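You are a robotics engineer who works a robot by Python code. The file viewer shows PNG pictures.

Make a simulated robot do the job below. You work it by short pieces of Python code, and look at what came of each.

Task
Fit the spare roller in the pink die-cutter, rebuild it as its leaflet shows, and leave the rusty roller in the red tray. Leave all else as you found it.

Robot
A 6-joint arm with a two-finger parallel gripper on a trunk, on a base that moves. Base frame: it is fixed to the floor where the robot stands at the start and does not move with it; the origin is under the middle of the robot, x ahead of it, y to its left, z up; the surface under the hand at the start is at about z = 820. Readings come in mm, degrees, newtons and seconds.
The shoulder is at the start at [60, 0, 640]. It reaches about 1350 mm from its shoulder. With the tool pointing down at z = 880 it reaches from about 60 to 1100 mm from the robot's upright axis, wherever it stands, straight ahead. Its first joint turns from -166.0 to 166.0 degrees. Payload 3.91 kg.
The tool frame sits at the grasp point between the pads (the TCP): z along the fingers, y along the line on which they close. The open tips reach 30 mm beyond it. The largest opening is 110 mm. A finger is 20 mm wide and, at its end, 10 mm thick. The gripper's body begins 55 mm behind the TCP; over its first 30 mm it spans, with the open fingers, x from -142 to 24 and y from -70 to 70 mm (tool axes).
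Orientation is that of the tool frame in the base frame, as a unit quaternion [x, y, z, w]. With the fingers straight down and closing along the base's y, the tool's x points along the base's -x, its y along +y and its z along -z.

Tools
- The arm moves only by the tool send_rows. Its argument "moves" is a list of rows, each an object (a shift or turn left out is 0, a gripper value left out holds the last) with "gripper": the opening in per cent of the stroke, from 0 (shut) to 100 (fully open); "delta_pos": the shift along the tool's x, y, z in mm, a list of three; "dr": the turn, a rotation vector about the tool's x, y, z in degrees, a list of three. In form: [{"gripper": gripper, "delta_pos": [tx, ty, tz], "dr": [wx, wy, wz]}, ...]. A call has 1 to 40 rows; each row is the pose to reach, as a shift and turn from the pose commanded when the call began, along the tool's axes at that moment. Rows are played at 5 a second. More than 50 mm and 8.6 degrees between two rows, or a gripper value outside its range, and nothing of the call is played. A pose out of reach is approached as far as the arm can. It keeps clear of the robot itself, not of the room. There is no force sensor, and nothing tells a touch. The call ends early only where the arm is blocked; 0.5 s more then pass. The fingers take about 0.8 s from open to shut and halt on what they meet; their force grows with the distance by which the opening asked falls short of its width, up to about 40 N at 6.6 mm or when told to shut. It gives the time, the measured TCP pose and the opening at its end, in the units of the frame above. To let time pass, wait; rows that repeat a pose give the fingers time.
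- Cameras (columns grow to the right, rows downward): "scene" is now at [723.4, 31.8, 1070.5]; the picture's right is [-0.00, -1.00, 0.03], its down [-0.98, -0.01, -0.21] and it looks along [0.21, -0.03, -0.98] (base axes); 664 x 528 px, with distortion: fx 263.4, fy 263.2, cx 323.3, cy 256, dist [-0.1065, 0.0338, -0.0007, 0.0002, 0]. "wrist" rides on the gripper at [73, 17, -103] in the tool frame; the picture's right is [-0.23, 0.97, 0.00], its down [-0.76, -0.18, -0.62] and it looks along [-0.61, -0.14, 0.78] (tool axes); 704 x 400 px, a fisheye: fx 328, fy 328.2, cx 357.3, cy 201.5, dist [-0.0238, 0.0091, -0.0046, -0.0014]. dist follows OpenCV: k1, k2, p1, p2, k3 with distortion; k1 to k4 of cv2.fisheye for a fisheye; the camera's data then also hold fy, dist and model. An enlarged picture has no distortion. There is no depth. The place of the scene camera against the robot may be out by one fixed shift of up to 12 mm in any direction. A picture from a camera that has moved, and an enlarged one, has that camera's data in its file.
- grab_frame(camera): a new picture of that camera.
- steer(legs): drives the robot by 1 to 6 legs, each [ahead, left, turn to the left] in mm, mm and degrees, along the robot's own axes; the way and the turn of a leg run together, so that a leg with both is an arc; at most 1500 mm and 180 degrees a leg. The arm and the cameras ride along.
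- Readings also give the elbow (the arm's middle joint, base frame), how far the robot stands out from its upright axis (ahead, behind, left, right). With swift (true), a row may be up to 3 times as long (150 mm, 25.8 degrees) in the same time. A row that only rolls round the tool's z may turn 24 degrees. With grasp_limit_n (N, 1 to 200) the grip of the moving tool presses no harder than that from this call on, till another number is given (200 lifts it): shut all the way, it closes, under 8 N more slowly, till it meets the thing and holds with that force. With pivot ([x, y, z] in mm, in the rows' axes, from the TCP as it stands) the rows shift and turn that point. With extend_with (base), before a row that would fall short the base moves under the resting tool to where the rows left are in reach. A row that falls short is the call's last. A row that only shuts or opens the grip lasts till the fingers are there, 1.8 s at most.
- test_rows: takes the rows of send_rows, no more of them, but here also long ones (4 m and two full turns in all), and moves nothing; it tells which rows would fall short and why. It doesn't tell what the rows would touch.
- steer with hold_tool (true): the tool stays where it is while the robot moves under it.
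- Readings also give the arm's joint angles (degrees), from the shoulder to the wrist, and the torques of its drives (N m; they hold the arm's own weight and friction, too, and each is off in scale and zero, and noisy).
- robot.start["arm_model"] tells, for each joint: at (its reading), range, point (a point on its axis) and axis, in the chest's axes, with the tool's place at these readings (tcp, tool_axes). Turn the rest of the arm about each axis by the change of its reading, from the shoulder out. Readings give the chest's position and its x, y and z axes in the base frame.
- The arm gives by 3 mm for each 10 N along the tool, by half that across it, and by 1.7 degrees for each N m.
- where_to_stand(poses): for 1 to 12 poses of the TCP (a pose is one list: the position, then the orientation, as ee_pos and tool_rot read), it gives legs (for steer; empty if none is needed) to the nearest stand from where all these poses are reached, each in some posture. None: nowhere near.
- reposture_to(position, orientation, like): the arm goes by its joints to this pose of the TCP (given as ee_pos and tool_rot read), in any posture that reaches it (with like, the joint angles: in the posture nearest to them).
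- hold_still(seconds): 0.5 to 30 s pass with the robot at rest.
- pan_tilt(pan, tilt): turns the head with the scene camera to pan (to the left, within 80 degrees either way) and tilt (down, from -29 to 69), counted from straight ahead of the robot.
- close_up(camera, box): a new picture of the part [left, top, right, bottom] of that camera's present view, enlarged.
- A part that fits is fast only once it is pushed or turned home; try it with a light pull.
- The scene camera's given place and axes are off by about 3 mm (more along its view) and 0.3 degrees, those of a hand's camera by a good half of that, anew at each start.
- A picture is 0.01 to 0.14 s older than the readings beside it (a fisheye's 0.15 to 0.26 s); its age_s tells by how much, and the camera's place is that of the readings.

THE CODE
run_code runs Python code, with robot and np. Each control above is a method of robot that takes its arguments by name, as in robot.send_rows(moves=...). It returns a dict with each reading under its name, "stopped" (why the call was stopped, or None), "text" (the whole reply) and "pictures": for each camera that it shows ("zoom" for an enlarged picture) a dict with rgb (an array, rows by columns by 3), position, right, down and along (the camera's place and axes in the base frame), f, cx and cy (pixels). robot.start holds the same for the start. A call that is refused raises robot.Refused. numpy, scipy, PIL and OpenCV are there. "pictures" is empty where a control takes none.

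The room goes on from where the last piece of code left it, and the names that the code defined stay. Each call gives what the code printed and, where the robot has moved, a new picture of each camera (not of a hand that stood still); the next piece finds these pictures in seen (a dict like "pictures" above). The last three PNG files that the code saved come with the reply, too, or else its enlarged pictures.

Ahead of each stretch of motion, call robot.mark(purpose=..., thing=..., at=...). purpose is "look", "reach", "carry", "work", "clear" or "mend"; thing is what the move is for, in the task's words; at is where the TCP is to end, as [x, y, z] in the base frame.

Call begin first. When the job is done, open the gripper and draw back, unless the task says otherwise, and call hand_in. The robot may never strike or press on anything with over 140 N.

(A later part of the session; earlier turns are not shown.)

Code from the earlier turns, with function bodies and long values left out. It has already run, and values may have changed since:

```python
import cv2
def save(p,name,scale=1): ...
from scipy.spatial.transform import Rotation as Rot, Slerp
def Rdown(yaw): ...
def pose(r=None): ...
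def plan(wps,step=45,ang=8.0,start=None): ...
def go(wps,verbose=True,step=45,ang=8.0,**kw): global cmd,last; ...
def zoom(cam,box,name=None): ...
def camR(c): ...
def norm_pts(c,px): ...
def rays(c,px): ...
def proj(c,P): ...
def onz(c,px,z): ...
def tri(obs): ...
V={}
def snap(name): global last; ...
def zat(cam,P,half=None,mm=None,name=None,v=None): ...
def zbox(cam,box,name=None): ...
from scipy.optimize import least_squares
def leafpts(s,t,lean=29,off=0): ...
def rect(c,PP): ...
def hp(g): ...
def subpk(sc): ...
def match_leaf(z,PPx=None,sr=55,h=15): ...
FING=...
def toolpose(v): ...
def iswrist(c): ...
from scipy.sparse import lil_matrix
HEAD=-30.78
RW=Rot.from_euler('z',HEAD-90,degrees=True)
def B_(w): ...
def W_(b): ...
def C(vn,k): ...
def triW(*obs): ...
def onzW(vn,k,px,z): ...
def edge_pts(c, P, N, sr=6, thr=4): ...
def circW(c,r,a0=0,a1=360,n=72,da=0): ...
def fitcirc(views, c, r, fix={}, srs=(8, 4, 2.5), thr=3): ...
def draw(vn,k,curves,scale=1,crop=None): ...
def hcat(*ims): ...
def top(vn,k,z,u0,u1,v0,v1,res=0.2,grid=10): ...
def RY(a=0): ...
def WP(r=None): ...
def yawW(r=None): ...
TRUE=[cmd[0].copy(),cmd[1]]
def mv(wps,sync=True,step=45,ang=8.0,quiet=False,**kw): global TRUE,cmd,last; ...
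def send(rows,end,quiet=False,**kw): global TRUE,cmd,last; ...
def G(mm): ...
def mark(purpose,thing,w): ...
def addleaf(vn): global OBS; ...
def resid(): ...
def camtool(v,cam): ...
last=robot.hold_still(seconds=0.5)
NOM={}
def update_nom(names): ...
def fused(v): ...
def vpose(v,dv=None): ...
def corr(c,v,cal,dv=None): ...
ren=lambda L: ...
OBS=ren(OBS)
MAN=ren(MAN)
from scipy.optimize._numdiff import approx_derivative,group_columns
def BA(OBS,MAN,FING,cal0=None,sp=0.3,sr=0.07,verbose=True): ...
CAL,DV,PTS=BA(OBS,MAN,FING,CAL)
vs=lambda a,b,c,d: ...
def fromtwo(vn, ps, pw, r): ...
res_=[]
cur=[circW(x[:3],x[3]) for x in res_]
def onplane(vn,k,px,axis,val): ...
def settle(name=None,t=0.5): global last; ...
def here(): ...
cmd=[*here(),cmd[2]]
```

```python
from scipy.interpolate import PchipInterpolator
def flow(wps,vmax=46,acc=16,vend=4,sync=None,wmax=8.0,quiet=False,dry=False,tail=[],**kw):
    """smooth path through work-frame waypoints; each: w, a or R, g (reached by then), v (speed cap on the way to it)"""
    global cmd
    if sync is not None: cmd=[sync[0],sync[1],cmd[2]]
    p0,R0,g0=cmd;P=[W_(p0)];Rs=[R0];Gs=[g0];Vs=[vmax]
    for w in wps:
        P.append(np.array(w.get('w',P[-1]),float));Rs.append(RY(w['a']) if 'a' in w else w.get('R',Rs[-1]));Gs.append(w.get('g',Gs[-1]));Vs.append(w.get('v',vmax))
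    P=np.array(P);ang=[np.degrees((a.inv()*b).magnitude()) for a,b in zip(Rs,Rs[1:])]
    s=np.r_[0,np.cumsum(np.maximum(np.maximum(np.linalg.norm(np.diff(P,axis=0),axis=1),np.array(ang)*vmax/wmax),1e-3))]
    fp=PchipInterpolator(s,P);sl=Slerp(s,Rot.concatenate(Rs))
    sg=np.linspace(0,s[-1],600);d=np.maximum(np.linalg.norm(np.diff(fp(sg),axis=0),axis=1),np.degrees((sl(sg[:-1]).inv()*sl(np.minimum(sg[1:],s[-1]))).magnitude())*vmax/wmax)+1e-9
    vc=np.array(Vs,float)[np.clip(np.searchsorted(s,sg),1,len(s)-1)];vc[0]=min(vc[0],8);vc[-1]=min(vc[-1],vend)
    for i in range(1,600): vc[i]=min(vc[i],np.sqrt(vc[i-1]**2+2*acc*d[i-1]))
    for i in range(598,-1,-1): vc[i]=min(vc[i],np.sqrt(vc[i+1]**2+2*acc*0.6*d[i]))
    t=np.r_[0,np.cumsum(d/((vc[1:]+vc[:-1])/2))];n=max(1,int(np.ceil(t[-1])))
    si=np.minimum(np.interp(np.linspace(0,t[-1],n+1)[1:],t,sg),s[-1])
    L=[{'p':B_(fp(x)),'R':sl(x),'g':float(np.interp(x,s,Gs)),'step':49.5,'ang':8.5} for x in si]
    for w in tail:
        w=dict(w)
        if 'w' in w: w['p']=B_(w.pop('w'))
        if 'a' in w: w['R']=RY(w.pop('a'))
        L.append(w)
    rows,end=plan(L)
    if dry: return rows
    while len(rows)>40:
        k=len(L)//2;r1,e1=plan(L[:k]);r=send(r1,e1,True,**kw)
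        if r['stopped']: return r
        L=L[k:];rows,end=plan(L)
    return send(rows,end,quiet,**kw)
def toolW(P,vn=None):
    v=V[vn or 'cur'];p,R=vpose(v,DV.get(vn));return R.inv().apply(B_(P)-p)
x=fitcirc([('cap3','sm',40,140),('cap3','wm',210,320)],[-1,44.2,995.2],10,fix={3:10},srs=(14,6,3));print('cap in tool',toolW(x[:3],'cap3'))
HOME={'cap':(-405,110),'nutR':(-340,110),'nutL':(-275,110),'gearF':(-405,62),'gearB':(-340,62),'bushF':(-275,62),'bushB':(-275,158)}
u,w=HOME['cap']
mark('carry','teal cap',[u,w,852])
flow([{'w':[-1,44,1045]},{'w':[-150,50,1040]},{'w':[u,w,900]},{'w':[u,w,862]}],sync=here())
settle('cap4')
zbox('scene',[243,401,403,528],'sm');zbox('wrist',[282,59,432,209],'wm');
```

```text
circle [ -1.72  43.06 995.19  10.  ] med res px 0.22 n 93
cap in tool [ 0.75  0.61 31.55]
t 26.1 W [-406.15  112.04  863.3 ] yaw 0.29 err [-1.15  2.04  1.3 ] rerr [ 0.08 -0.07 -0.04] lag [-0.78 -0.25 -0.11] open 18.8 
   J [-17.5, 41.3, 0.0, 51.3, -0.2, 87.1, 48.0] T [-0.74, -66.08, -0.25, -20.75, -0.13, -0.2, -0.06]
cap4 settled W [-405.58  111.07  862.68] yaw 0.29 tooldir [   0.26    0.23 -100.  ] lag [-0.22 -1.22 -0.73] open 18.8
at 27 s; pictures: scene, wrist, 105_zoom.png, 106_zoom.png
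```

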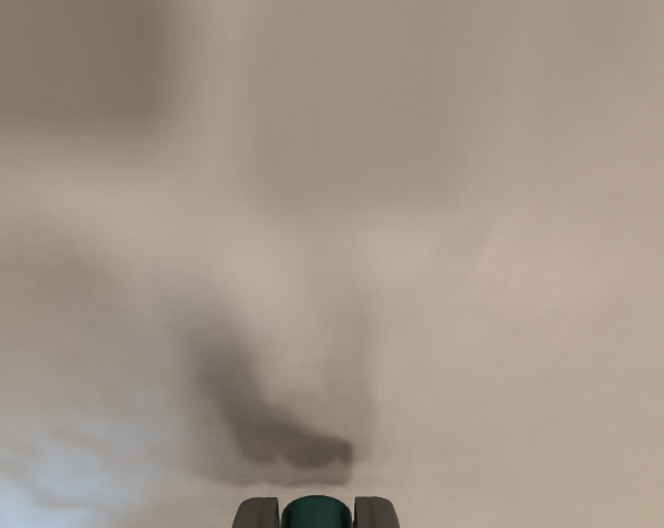

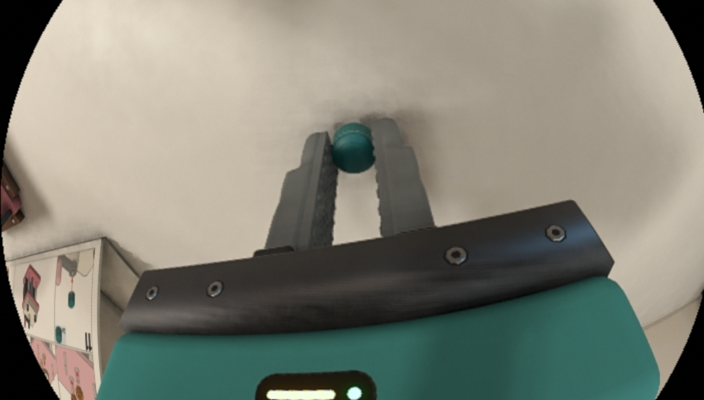

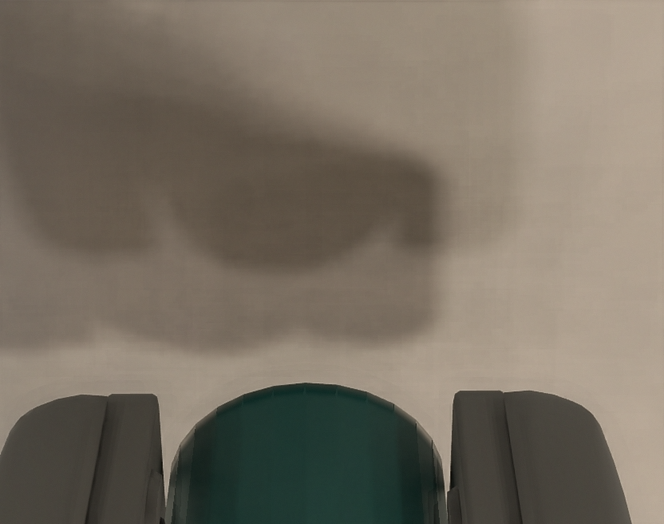

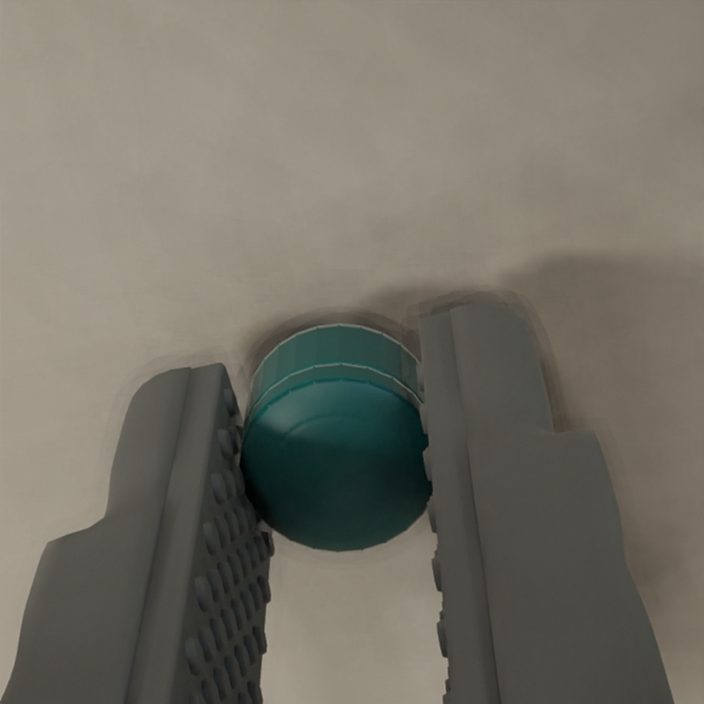

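```python
cmd=[*here(),cmd[2]]
mv([{'w':[-405.5,111,854],'step':5},{'w':[-405.5,111,850.8],'step':2}],sync=False)
settle('cap5');print(last['joint torques'])
zbox('scene',[243,401,403,528],'sm');
```

```text
t 28.5 W [-405.05  111.76  851.7 ] yaw 0.29 err [0.45 0.76 0.9 ] rerr [ 0.04 -0.04 -0.  ] lag [ 0.26 -0.46  0.17] open 18.8 
   J [-17.5, 41.3, 0.0, 52.6, -0.2, 85.8, 48.0] T [0.5, -66.24, -0.21, -20.77, -0.11, -0.14, -0.12]
cap5 settled W [-404.02  111.39  851.11] yaw 0.32 tooldir [   0.23    0.16 -100.  ] lag [ 1.29 -0.83 -0.41] open 18.8
[-0.13, -65.76, -0.42, -20.94, -0.06, -0.09, -0.1]
at 29 s; pictures: scene, wrist, 112_zoom.png
```

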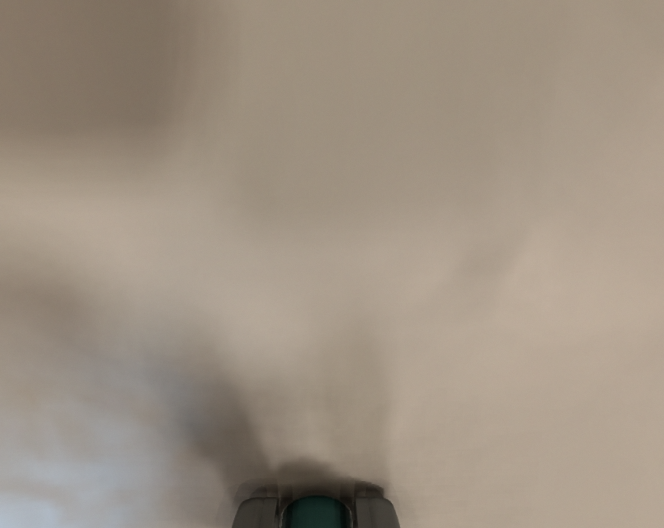

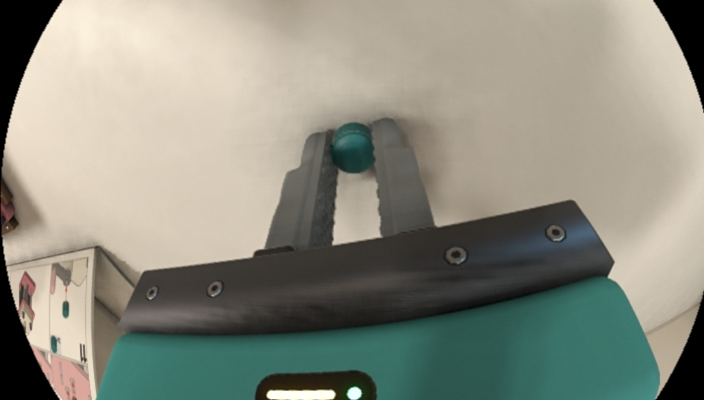

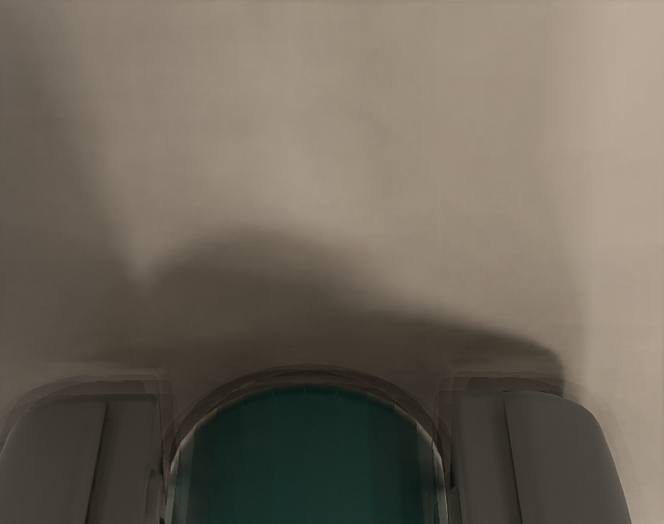

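```python
mv([{'w':W_(cmd[0])-[0,0,1.2]},{'n':1}],sync=False)
mark('clear','teal cap',[-404,111,875])
mv([{'g':G(36)}],sync=False)
settle('cap6')
zbox('scene',[243,401,403,528],'sm');zbox('wrist',[282,59,432,209],'wm')
x=fitcirc([('cap6','sm',40,140),('cap6','wm',210,320)],W_(here()[0])+[-.6,-.7,-31.5],10,fix={3:10},srs=(20,6,3));print('cap in tool',toolW(x[:3],'cap6'))
save(hcat(draw('cap6','sm',[circW(x[:3],10)],1.35),draw('cap6','wm',[circW(x[:3],10)])),'a.png')
```

```text
t 29.6 W [-404.4   111.45  851.6 ] yaw 0.29 err [1.1  0.45 2.  ] rerr [ 0.04 -0.04 -0.  ] lag [ 0.91 -0.77  1.27] open 18.8 
   J [-17.5, 41.3, 0.0, 52.7, -0.2, 85.7, 48.0] T [-0.5, -66.41, -0.18, -20.81, -0.17, -0.2, -0.04]
t 30.1 W [-404.41  111.67  851.8 ] yaw 0.18 err [1.09 0.67 2.2 ] rerr [-0.08  0.4  -0.11] lag [ 0.9  -0.55  1.47] open 36.0 
   J [-17.4, 41.2, 0.0, 52.9, 0.0, 85.4, 47.9] T [0.14, -65.85, -0.04, -20.69, -0.02, -0.2, -0.12]
cap6 settled W [-404.66  111.79  850.67] yaw 0.25 tooldir [  -0.48    0.12 -100.  ] lag [ 0.65 -0.43  0.35] open 36.0
circle [-404.69  110.27  819.19   10.  ] med res px 0.86 n 114
cap in tool [ 1.56 -0.12 31.48]
at 31 s; pictures: scene, wrist, a.png
```

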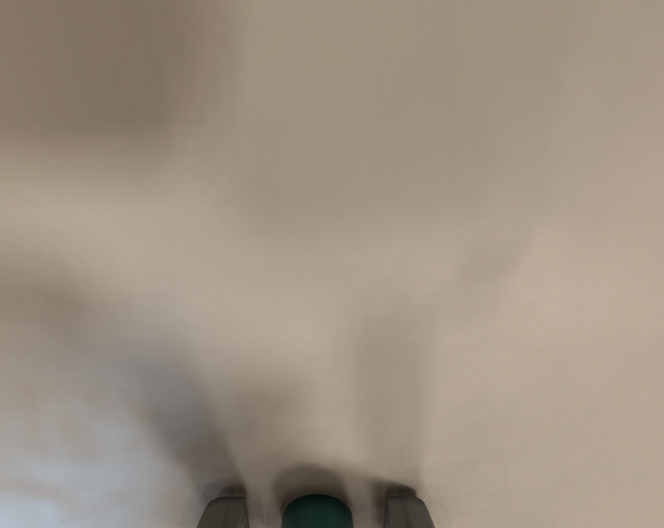

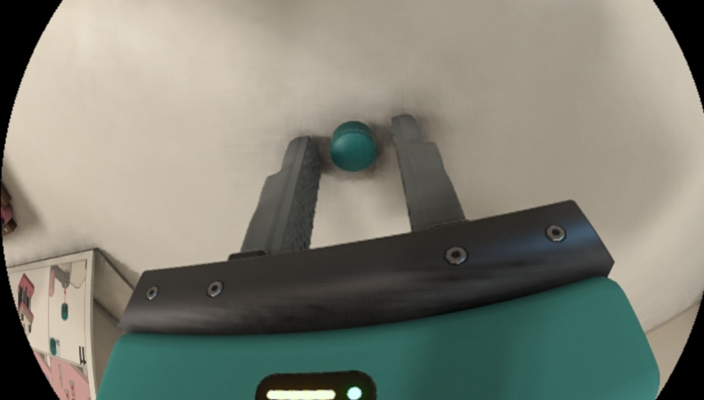

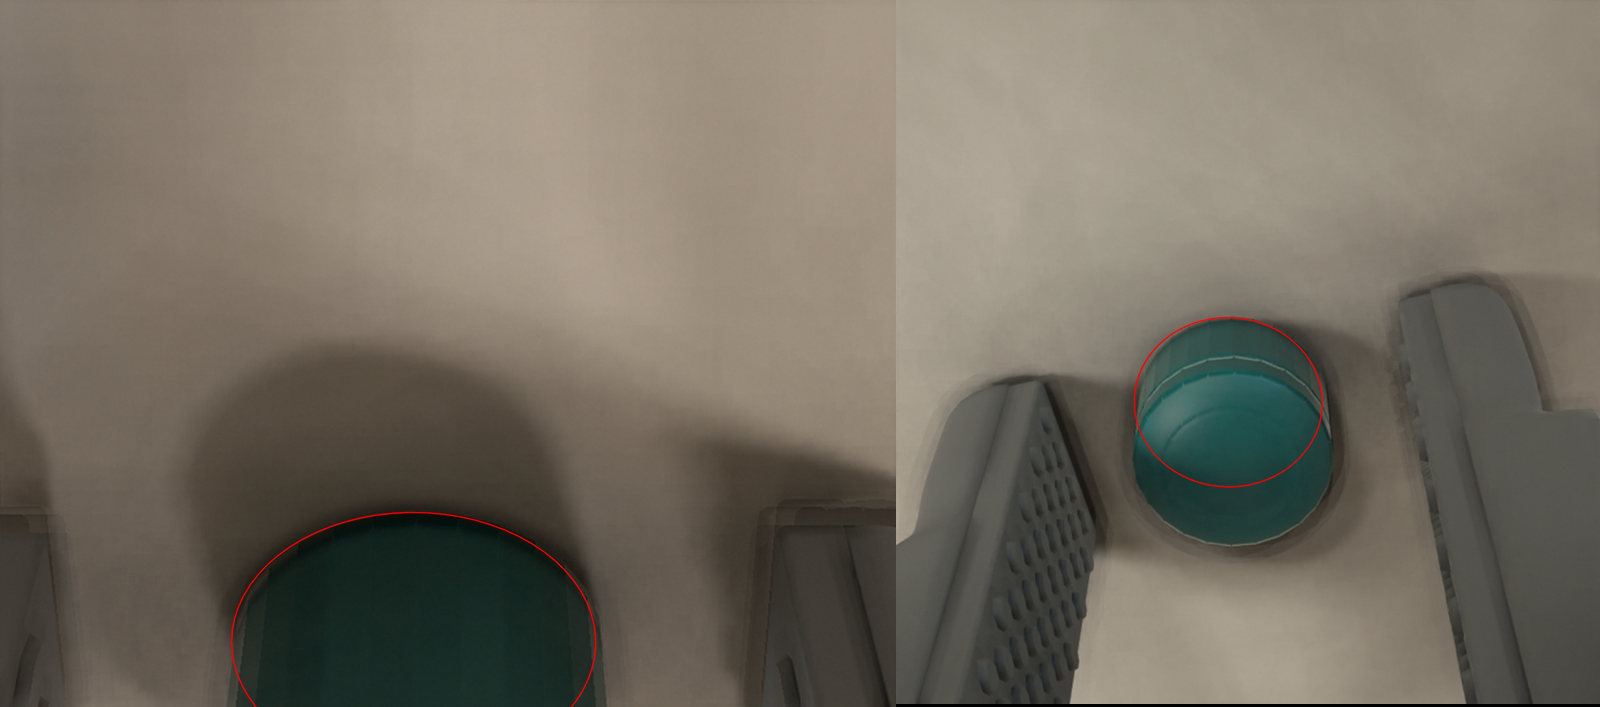

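```python
HOME['cap']=(-404.7,110.3)
mark('reach','crank',[28,44,1005])
flow([{'w':[-404.7,111.5,885],'a':0},{'w':[-230,80,1030],'a':35},{'w':[-40,48,1075],'a':80},{'w':[28,44,1055],'a':90},{'w':[28,44,1035],'g':G(34)}],sync=here())
settle('cr0')
zat('scene',B_([0,44,984]),half=75,name='sm');zat('wrist',B_([10,44,984]),half=70,name='wm');
```

```text
t 35.6 W [  27.18   43.08 1038.7 ] yaw 90.01 err [-0.82 -0.92  3.7 ] rerr [ 0.03 -0.41  0.01] lag [ 0.88 -0.52  1.92] open 34.4 
   J [3.6, 5.7, 0.0, 87.0, -0.3, 87.4, -62.9] T [-0.5, -32.43, -0.17, -20.56, 0.02, -0.17, -0.06]
cr0 settled W [  27.07   42.42 1037.42] yaw 90.09 tooldir [   0.71   -0.27 -100.  ] lag [ 0.77 -1.18  0.63] open 34.4
at 36 s; pictures: scene, wrist, 126_zoom.png, 127_zoom.png
```

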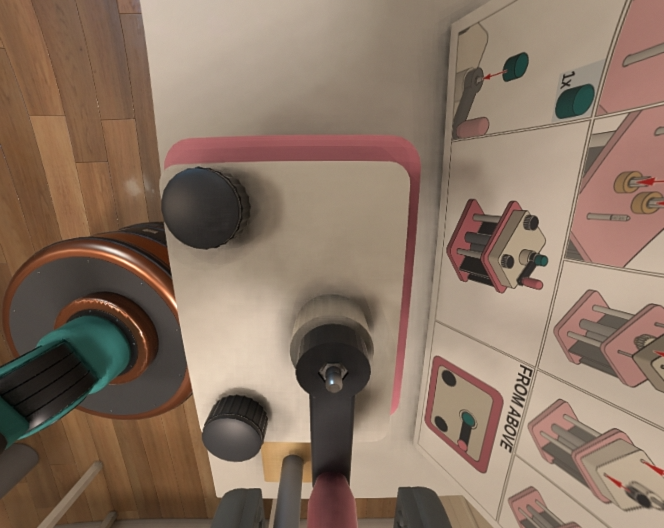

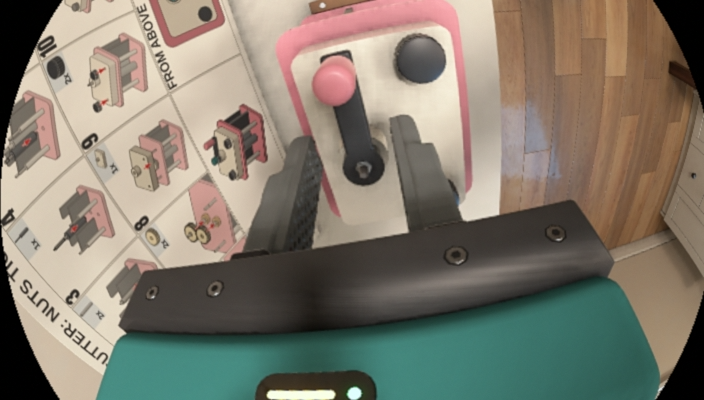

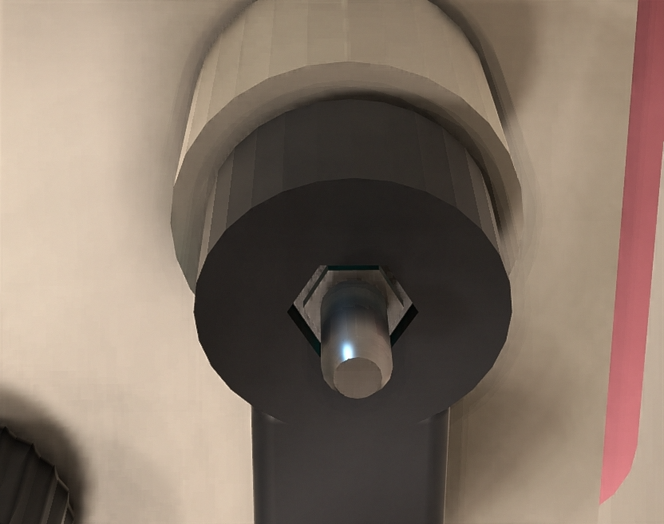

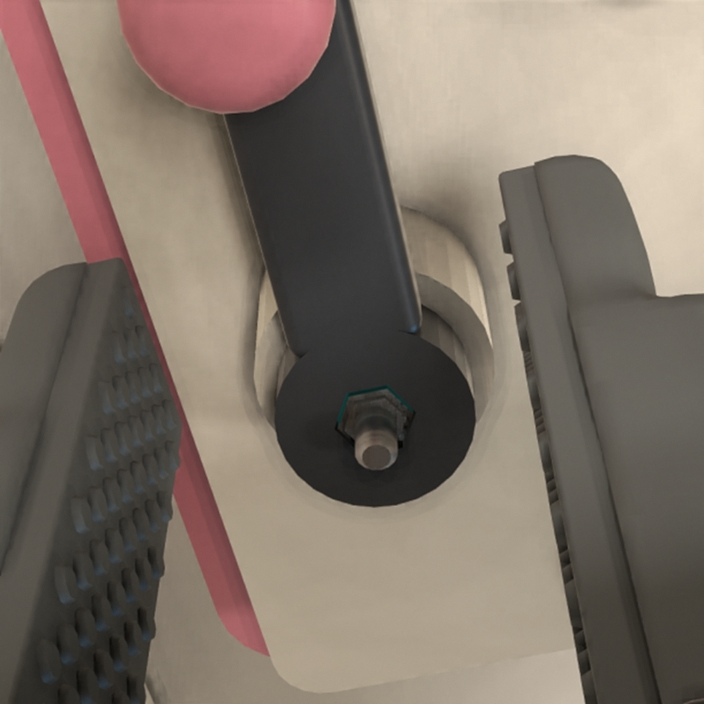

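```python
zbox('scene',[430,20,620,170]);zbox('scene',[420,170,610,320]);zbox('scene',[410,340,600,490])
zbox('wrist',[180,80,290,190]);zbox('wrist',[140,0,260,110]);zbox('wrist',[180,160,280,260])
zbox('wrist',[290,0,460,110],'wn');zbox('scene',[140,130,340,280],'snL');zbox('scene',[180,370,370,520],'snR')
addleaf('cr0');print()
MAN+=[('cr0','sm','pin',(357.5,377.5)),('cr0','wm','pin',(376,457.5))]
CAL,DV,PTS=BA(OBS,MAN,FING,CAL)
for i,P in PTS.items():
    if isinstance(i,str): print(i,W_(P))
v=V['cr0']['z']
save(hcat(v['wn']['rgb'],v['snL']['rgb'],v['snR']['rgb']),'b.png',0.8)
save(hcat(top('cr0','sm',984.2,-20,40,20,70,0.08,5),top('cr0','wm',984.2,-20,40,20,70,0.08,5)),'a.png')
```

```text
cr0 s2 20; cr0 s3 42; cr0 s4 46; cr0 w5 41; cr0 w6 29; cr0 w7 20; 
rms 5.644367674804117 n 1860
cal [-0.68  2.22  9.51  0.1  -0.32 -2.28 -2.41 -3.34 -0.17  0.01  0.13 -2.8 ]
sd  [0.21 0.29 0.54 0.06 0.05 0.16 0.24 0.26 0.55 0.06 0.05 0.16]
fing [ 0.55  0.61 -0.04]
A [ 0.21  0.39 -0.02 -0.2   0.32 -1.2 ]
B [-0.75 -0.15  0.26 -0.04 -0.    0.29]
Bw [-0.36  3.59 -0.22  0.17  0.32 -0.79]
cap0 [ 0.32 -0.26 -0.14  0.19 -0.08  0.35]
cap0w [-0.01  3.29 -1.9   0.17 -0.18 -0.93]
cap1 [ 0.2  -0.55 -0.05  0.16 -0.05  0.35]
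cr0 [-2.31  0.52  0.05  0.02 -0.01 -0.03]
finger res px [  2.31  -6.77  25.65  19.01   2.93 -18.43   3.7    0.57  -0.63  -2.52]
bL [-48.31  89.71 829.17]
bR [ 39.44  93.75 828.41]
pin [ -1.8   43.37 988.99]
scL [-45.52 -43.76 828.23]
scR [ 43.64 -40.81 828.77]
sp [239.52  15.04 954.15]
tc [351.65 -91.54 808.03]
at 36 s; pictures: b.png, a.png
```

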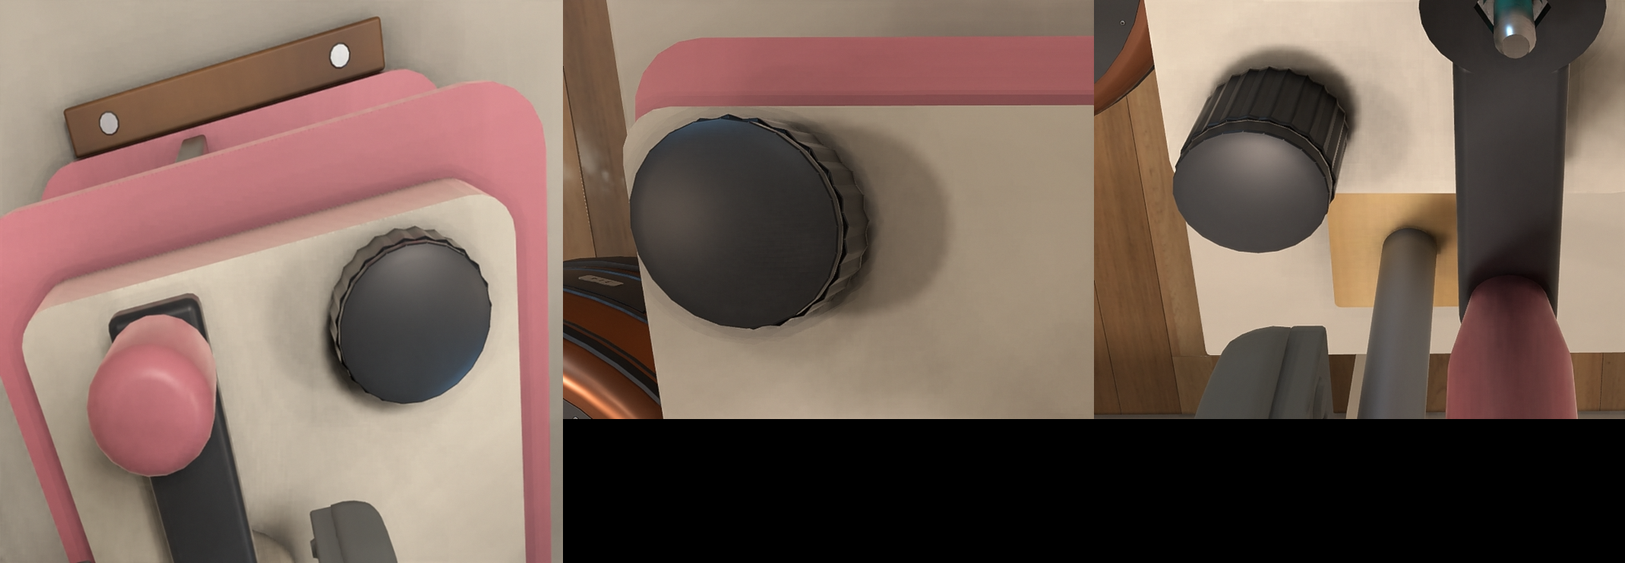

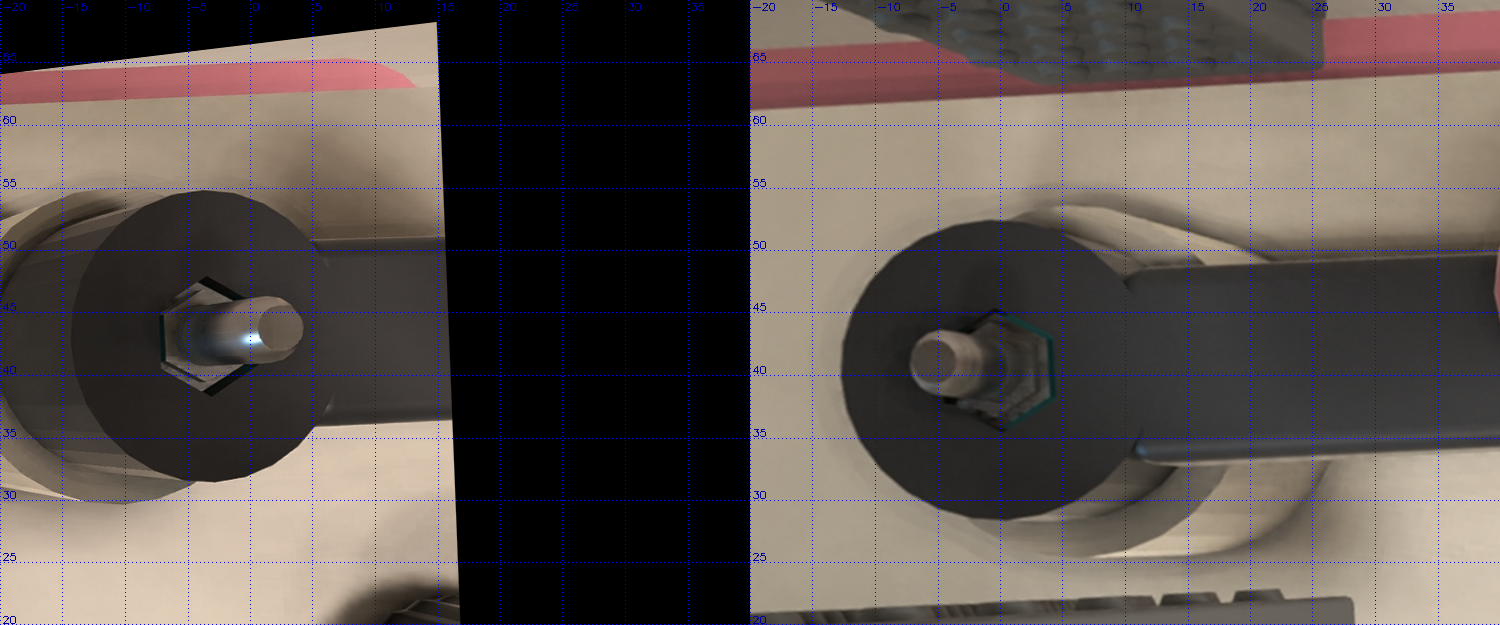

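```python
for vn in ('A','B','cap0','cap1','cap2','cap3','cap4','cap5','cap6','cr0'): print(vn,*camtool(V[vn],'scene'),*camtool(V[vn],'wrist'))
CAL0=np.array([-3.13,-1.66,7.48,0.31,-0.12,-0.12,-2.96,0.65,0.22,-0.12,0.02,-0.01])
CAL,DV,PTS=BA([o for o in OBS if o[0]!='cr0'],[o for o in MAN if o[0]!='cr0'],FING,CAL0,verbose=False)
resid();print(last['head pan, tilt'])
```

```text
A [-84.92   1.08 -24.88] [-10.84  11.03 -89.47] [  73.02   18.43 -102.76] [-27.37 -34.78  98.71]
B [-85.18  -0.01 -25.67] [-10.84  11.13 -89.52] [  72.4    17.71 -103.56] [-27.32 -34.7   98.59]
cap0 [-84.71   0.03 -25.39] [-10.95  11.12 -89.48] [  73.23   17.48 -103.51] [-27.28 -34.64  98.69]
cap1 [-84.15  -0.78 -25.29] [-10.95  11.11 -89.49] [  74.63   17.11 -103.3 ] [-27.3  -34.53  98.76]
cap2 [-84.28  -0.4  -24.95] [-11.02  11.11 -89.51] [  72.98   16.51 -102.57] [-27.33 -34.46  98.72]
cap3 [-83.93  -0.6  -24.25] [-11.04  11.1  -89.52] [  73.89   16.67 -101.18] [-27.3  -34.43  98.67]
cap4 [-83.85  -1.24 -25.35] [-10.98  11.13 -89.52] [  73.99   16.26 -102.58] [-27.33 -34.57  98.75]
cap5 [-85.09   0.19 -24.25] [-10.98  11.12 -89.52] [  73.43   16.48 -100.77] [-27.27 -34.41  98.72]
cap6 [-84.64   0.43 -24.32] [-10.87  11.09 -89.63] [  73.19   17.87 -100.89] [-27.41 -34.62  98.64]
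cr0 [-84.47   0.91 -24.01] [-11.02  10.9  -89.62] [  72.71   18.43 -100.79] [-27.54 -34.33  98.71]
('A', 's0') 33 [-0.14 -0.05] [0.24 0.21]
('A', 's1') 19 [0.19 0.18] [0.25 0.3 ]
('A', 'w4') 44 [0.2  0.17] [0.23 0.24]
('A', 'w5') 64 [-0.14 -0.12] [0.25 0.29]
('B', 's0') 29 [ 0.02 -0.04] [0.15 0.15]
('B', 's1') 46 [-0.02  0.05] [0.15 0.12]
('B', 's2') 40 [ 0.02 -0.02] [0.1  0.09]
('Bw', 'w6') 8 [ 0.1  -0.29] [0.24 0.43]
('Bw', 'w7') 42 [0.05 0.11] [0.39 0.3 ]
('Bw', 'w8') 24 [-0.08 -0.14] [0.29 0.28]
('cap0', 's2') 22 [-0.06  0.09] [0.47 0.21]
('cap0', 's3') 39 [ 0.02 -0.07] [0.3  0.28]
('cap0', 's4') 35 [-0.01  0.03] [0.28 0.17]
('cap0w', 'w5') 19 [-0.01  0.06] [0.38 0.27]
('cap0w', 'w6') 18 [-0.01 -0.02] [0.28 0.26]
('cap1', 's2') 22 [0.03 0.09] [0.35 0.2 ]
('cap1', 's3') 39 [ 0.04 -0.08] [0.33 0.36]
('cap1', 's4') 36 [ 0.06 -0.01] [0.32 0.18]
('cap1', 'w5') 19 [0.24 0.28] [0.39 0.28]
('cap1', 'w6') 18 [-0.09 -0.18] [0.31 0.2 ]
('cr0', 's2') 20 [-22.76  25.51] [4.43 3.14]
('cr0', 's3') 42 [-18.9   19.07] [3.11 2.11]
('cr0', 's4') 42 [-16.16  14.22] [3.21 2.19]
('cr0', 'w5') 41 [-5.37  0.19] [0.78 0.53]
('cr0', 'w6') 28 [-7.15 -0.32] [1.14 0.56]
('cr0', 'w7') 20 [-6.05 -0.29] [0.91 0.72]
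('A', 's2') 1 [-2.77  0.53] [0. 0.]
('A', 'w6') 1 [-0.64  1.72] [0. 0.]
('B', 's3') 2 [-0.8  -0.34] [0.38 0.1 ]
('Bw', 'w9') 2 [-0.98  0.63] [0.79 0.41]
('A', 'sm') 2 [-0.64 -0.09] [0.02 0.02]
('A', 'wm') 2 [-0.49  0.09] [0.01 0.13]
('Bw', 'wm') 1 [-0.02 -0.88] [0. 0.]
('cap0w', 'wsp') 2 [-0.82  1.66] [0.96 0.32]
('cap0', 'scene') 2 [-0.03  0.02] [0.06 0.01]
('B', 'sm') 2 [ 0.11 -0.09] [0.21 0.03]
[-0.1, 14.0]
at 36 s; pictures: none, as the robot has not moved
```

```python
def corr(c,v,cal,dv=None):
    p,R=vpose(v,dv);w=iswrist(c);x=cal[6:12] if w else cal[0:6];t0,R0=NOM['wrist' if w else 'scene']
    if not w and not v.get('std',True):
        p0,Rr=vpose(v);t0=Rr.inv().apply(c['position']-p0);R0=Rr.inv()*Rot.from_matrix(camR(c))
    M=(R*Rot.from_rotvec(np.radians(x[3:6]))*R0).as_matrix();o=dict(c)
    o.update(position=p+R.apply(t0+x[:3])+(0 if w else v.get('rh',Rot.identity()).apply(cal[12:15])),right=M[:,0],down=M[:,1],along=M[:,2]);return o
def BA(OBS,MAN,FING,cal0=None,sp=0.4,sr=0.07,verbose=True):
    views=sorted({o[0] for o in OBS+MAN});ids=sorted({o[2] for o in OBS+MAN},key=str)
    allo=[o+(0.4,) for o in OBS]+[o+(1.2 if o[1] not in('scene','wrist') else 0.5,) for o in MAN]
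    ids=[i for i in ids if sum(o[2]==i for o in allo)>1];idx={i:n for n,i in enumerate(ids)}
    allo=[o for o in allo if o[2] in idx]
    cal0=np.r_[cal0,np.zeros(15-len(cal0))]
    P0=np.array([tri([(corr(V[o[0]]['z'][o[1]],V[o[0]],cal0),o[3]) for o in allo if o[2]==i])[0] for i in ids])
    groups={}
    for o in allo: groups.setdefault((o[0],o[1]),[]).append(o)
    Gs=[(vn,k,np.array([idx[o[2]] for o in g]),np.array([o[3] for o in g]),np.array([o[4] for o in g])) for (vn,k),g in groups.items()]
    Li=np.array([n for n,i in enumerate(ids) if isinstance(i,tuple) and i[0]=='L'])
    c0=P0[Li].mean(0);n0=np.linalg.svd(P0[Li]-c0)[2]
    nv=len(views);ng=15+6*nv+6
    sig=np.array([[sp]*3+[sr]*3 for vn in views])*np.array([[5 if V[vn].get('loose') else 1] for vn in views])
    def f(x):
        cal=x[:15];dv=x[15:15+6*nv].reshape(-1,6);pl=x[ng-6:ng-3];fg=x[ng-3:ng];P=x[ng:].reshape(-1,3);r=[]
        for vn,k,ii,px,sg in Gs:
            c=corr(V[vn]['z'][k],V[vn],cal,dv[views.index(vn)]);r.append(((proj(c,P[ii])-px)/sg[:,None]).ravel())
        Q=(P[Li]-c0)@n0.T;r.append((Q[:,2]-pl[0]-pl[1]*Q[:,0]/100-pl[2]*Q[:,1]/100)/0.05)
        for vn,k,(sx,sy),px in FING:
            v=V[vn];p,R=vpose(v);c=corr(v['z'][k],v,cal)
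            r.append((proj(c,p+R.apply([sx*(10+fg[0]),sy*(v['open']/2+fg[1]),30+fg[2]]))[0]-px)/2.5)
        r+=[(fg-[0,1.2,0])/np.array([0.7,0.7,0.5]),cal/np.array([3,3,3,.4,.4,.4,2,2,2,.25,.25,.25,7,7,7]),(dv/sig).ravel()]
        return np.concatenate(r)
    x0=np.r_[cal0,np.zeros(ng-15),P0.ravel()];n=len(f(x0))
    Sp=lil_matrix((n,len(x0)),dtype=int);Sp[:,:ng]=1;row=0
    for vn,k,ii,px,sg in Gs:
        for i in ii: Sp[row:row+2,ng+3*i:ng+3*i+3]=1;row+=2
    for i in Li: Sp[row,ng+3*i:ng+3*i+3]=1;row+=1
    Sp=Sp.tocsr();gr=group_columns(Sp);x=x0
    for it in range(6):
        r=f(x);J=approx_derivative(f,x,method='2-point',abs_step=1e-4,sparsity=(Sp,gr))
        w=1/np.sqrt(1+(r/2.5)**2) if it>1 else np.ones(len(r))
        Jw=J.multiply(w[:,None]).tocsr();Hs=(Jw.T@Jw).toarray();x=x-np.linalg.solve(Hs,Jw.T@(r*w))
    r=f(x);cov=np.linalg.inv(Hs)
    if verbose:
        print('rms',np.sqrt(np.mean(r**2)),'n',n);print('cal',x[:15]);print('sd ',np.sqrt(np.diag(cov))[:15]);print('fing',x[ng-3:ng])
        for vn,d in zip(views,x[15:15+6*nv].reshape(-1,6)): print(vn,d)
        m_=len(FING)*2;t_=3+15+6*nv;print('finger res px',r[-t_-m_:-t_]*2.5)
    return x[:15],{vn:d for vn,d in zip(views,x[15:15+6*nv].reshape(-1,6))},{i:x[ng+3*n:ng+3*n+3] for n,i in enumerate(ids)}
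update_nom(['A','B','cap0','cap1','cap2','cap3','cap4','cap5','cap6','cr0'])
for v in V.values(): v.pop('fp',None)
FING+=[('cap3','sm',(-1,1),(157,393.5)),('cap3','sm',(-1,-1),(454,391)),('cr0','snR',(-1,1),(1326/0.8-704-664,326/0.8)),('cap3','wm',(1,-1),(223,362)),('cap3','wm',(1,1),(418,318))]
CAL,DV,PTS=BA(OBS,MAN,FING,CAL0)
for i,P in PTS.items():
    if isinstance(i,str): print(i,W_(P))
save(hcat(top('cr0','sm',984.2,-20,40,20,70,0.08,5),top('cr0','wm',984.2,-20,40,20,70,0.08,5)),'a.png')
```

```text
rms 0.7806637110788966 n 1873
cal [-3.45  2.23 -0.46  0.31 -0.09  0.07 -3.16  1.01 -0.86 -0.05  0.03  0.14 -2.22 -3.48 -7.74]
sd  [0.17 0.2  2.76 0.05 0.05 0.11 0.2  0.18 0.54 0.05 0.05 0.11 0.03 0.03 2.8 ]
fing [-0.35  0.94  0.06]
A [ 0.08 -0.19  0.03  0.08  0.02  0.02]
B [-0.3   0.36  0.14 -0.03 -0.03 -0.03]
Bw [-0.8   0.07  1.75  0.19  0.29  0.03]
cap0 [ 0.05  0.37 -0.14 -0.01 -0.02 -0.03]
cap0w [-0.14 -0.59  0.11  0.1  -0.06 -0.03]
cap1 [-0.13  0.01 -0.05 -0.02 -0.01 -0.02]
cr0 [ 0.34 -0.63 -0.05 -0.02  0.    0.04]
finger res px [-6.13 -1.3  -3.87  0.69 -4.48  0.27 -4.01  0.75 -4.24  1.16 -3.79  0.83 -3.8   0.69  2.15 -4.62 -5.04  1.56 -3.65  2.58]
bL [-44.82  93.19 830.43]
bR [ 42.95  93.46 832.49]
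pin [ -0.78  43.98 991.97]
scL [-44.59 -40.42 830.28]
scR [ 43.71 -40.12 830.32]
sp [239.32   7.18 958.13]
tc [ 339.06 -101.01  818.99]
at 36 s; pictures: a.png
```

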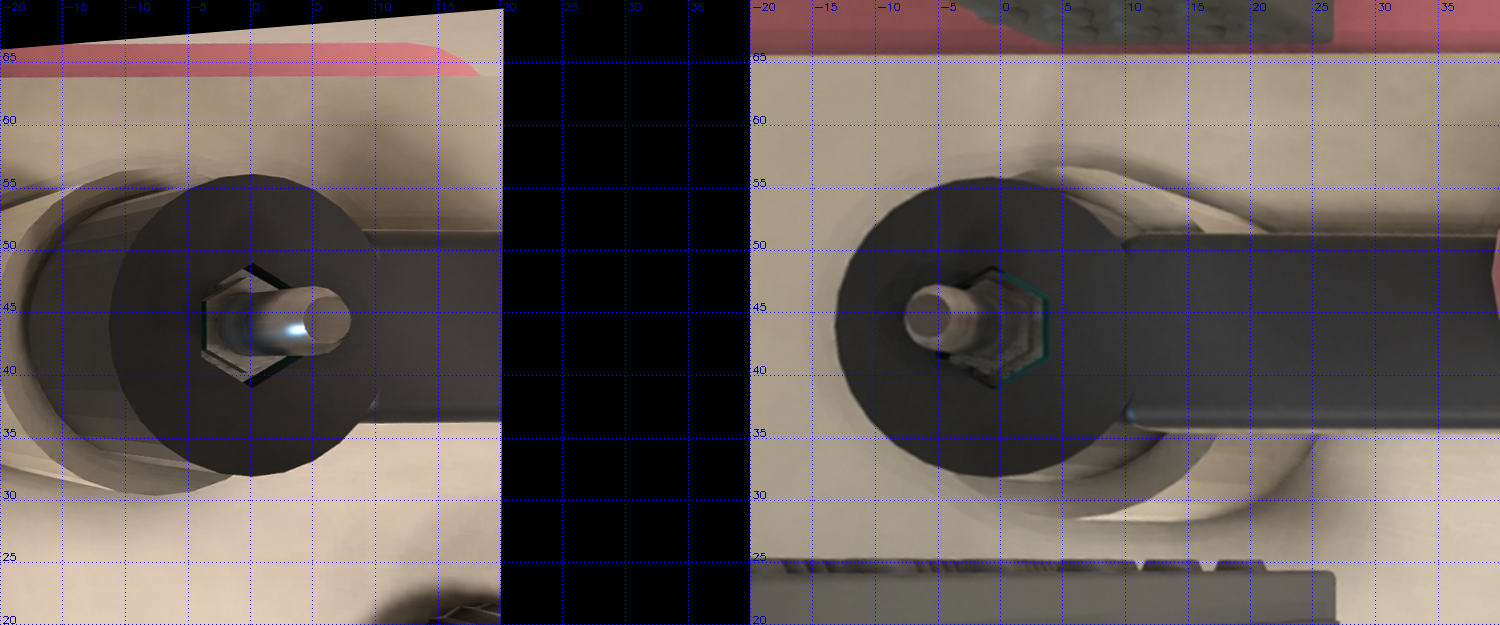

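```python
flow([{'w':[28,43.8,1022],'a':90},{'w':[28,43.8,1006]}],sync=here(),vmax=20,vend=2)
settle('cr1')
```

```text
t 37.2 W [  26.69   43.72 1004.7 ] yaw 89.60 err [-1.31 -0.08 -1.3 ] rerr [ 0.31  0.09 -0.4 ] lag [-0.22 -0.88 -0.19] open 34.4 
   J [3.7, 5.5, 0.0, 90.7, 0.0, 83.4, -62.5] T [-0.37, -32.47, -0.22, -20.72, 0.08, -0.17, -0.11]
cr1 settled W [  26.92   42.92 1004.91] yaw 89.58 tooldir [  -0.25    0.52 -100.  ] lag [ 0.   -1.68  0.02] open 34.4
at 38 s; pictures: scene, wrist
```

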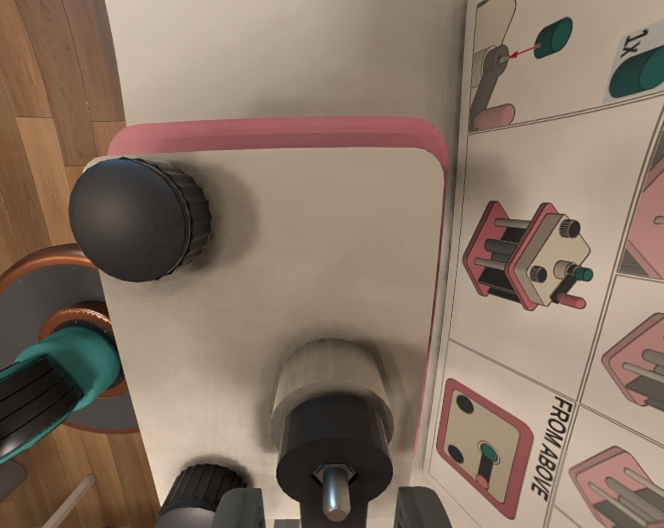

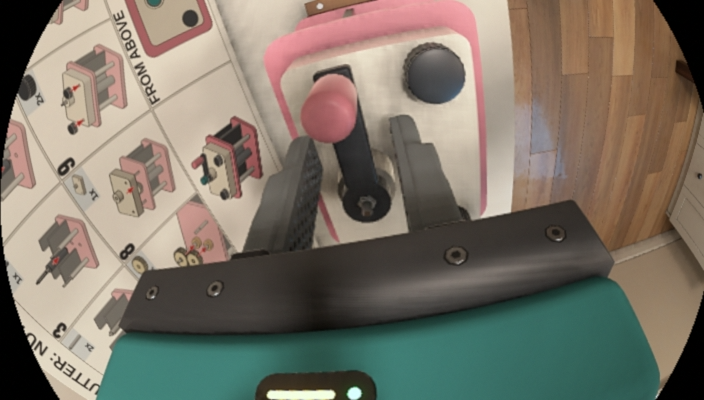

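```python
cmd=[*here(),cmd[2]]
mark('work','crank',[27,43.8,1035])
mv([{'w':[27,43.7,1005.2],'a':90},{'g':0}],sync=False)
settle('cr2');zbox('scene',[250,401,410,528],'sm')
flow([{'w':[27,43.7,1018],'v':6},{'w':[27,43.7,1033]}],vmax=15)
settle('cr3');zbox('scene',[250,401,410,528],'sm');zbox('scene',[250,310,410,437],'s2m');zbox('wrist',[295,110,435,250],'wm')
v=V['cr3']['z'];save(hcat(V['cr2']['z']['sm']['rgb'],v['sm']['rgb'],v['wm']['rgb']),'a.png',0.8)
```

```text
t 38.4 W [  27.75   43.3  1004.7 ] yaw 90.27 err [ 0.75 -0.4  -0.5 ] rerr [-0.26  0.01  0.27] lag [ 0.76 -2.08 -0.48] open 14.8 
   J [3.8, 5.7, 0.0, 90.4, 0.2, 83.8, -63.2] T [0.38, -31.67, -0.32, -20.99, 0.17, -0.01, -0.15]
cr2 settled W [  27.47   43.6  1005.39] yaw 90.03 tooldir [  -0.2    -0.41 -100.  ] lag [ 0.48 -1.78  0.22] open 14.8
t 40.2 W [  27.12   44.55 1031.7 ] yaw 90.01 err [ 0.12  0.85 -1.3 ] rerr [-0.3   0.17  0.01] lag [ 0.14 -0.89 -1.28] open 14.8 
   J [3.8, 5.8, 0.0, 87.4, 0.2, 86.8, -63.1] T [-0.45, -31.98, -0.19, -21.09, 0.08, -0.04, -0.07]
cr3 settled W [  26.57   44.85 1032.56] yaw 90.04 tooldir [  -0.21   -0.41 -100.  ] lag [-0.41 -0.59 -0.42] open 14.8
at 41 s; pictures: scene, wrist, a.png
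```

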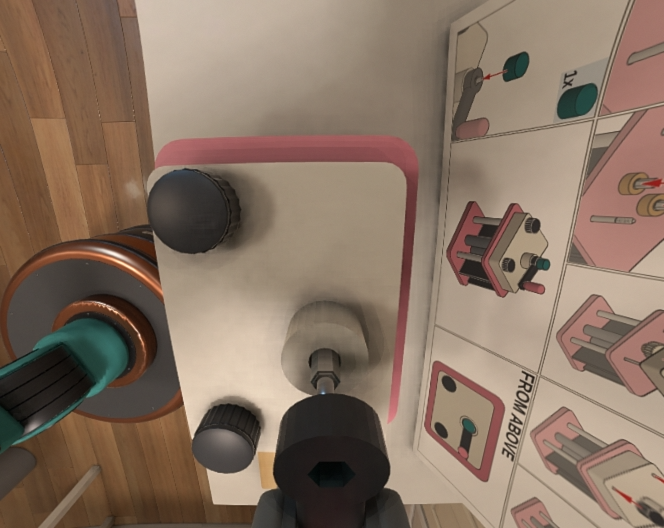

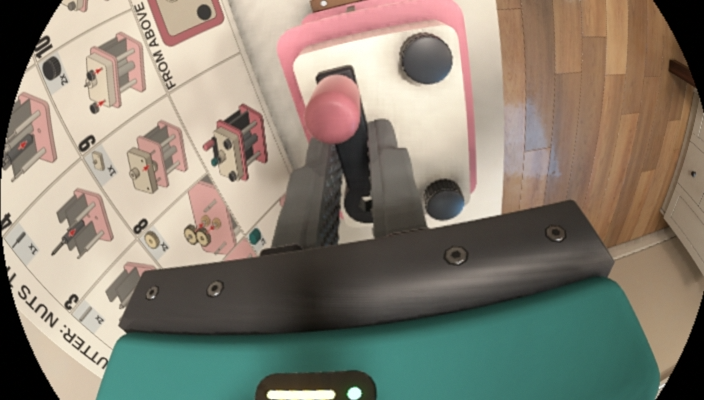

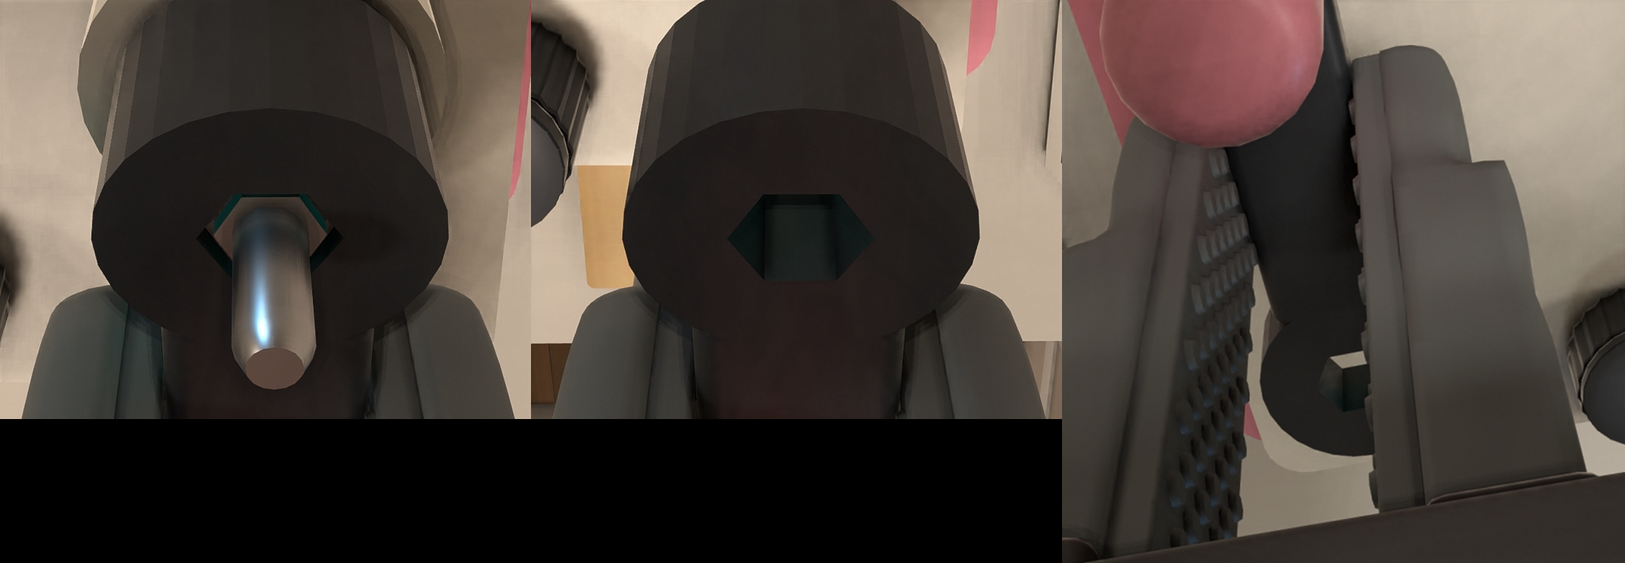

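```python
def nom():
    return TRUE[0]+RW.apply([0.4,-0.9,-0.3]),TRUE[1]
print('TRUE rot vs here',RW.inv().apply(np.degrees((here()[1]*TRUE[1].inv()).as_rotvec())))
mark('carry','crank',[-210,-28,852.5])
flow([{'w':[26,44,1050],'a':90},{'w':[-100,15,1050],'a':45},{'w':[-205,-26,960],'a':5},{'w':[-210,-28,880],'a':0},{'w':[-210,-28,852.5],'v':14}],sync=nom(),vend=2)
settle('cr4');zbox('scene',[236,401,396,528],'sm');zbox('wrist',[280,50,450,220],'wm');
```

```text
TRUE rot vs here [-0.11  0.15 -0.19]
t 44.7 W [-209.27  -28.16  853.7 ] yaw 0.15 err [ 0.73 -0.16  1.2 ] rerr [-0.06  0.22  0.15] lag [ 1.13 -1.06  0.9 ] open 14.8 
   J [-15.4, 15.8, 0.0, 93.2, 0.3, 70.6, 45.9] T [-0.07, -39.85, -0.27, -18.78, -0.06, -0.3, -0.15]
cr4 settled W [-209.45  -28.03  853.81] yaw 0.13 tooldir [  -0.58   -0.43 -100.  ] lag [ 0.95 -0.93  1.01] open 14.8
at 45 s; pictures: scene, wrist, 160_zoom.png, 161_zoom.png
```

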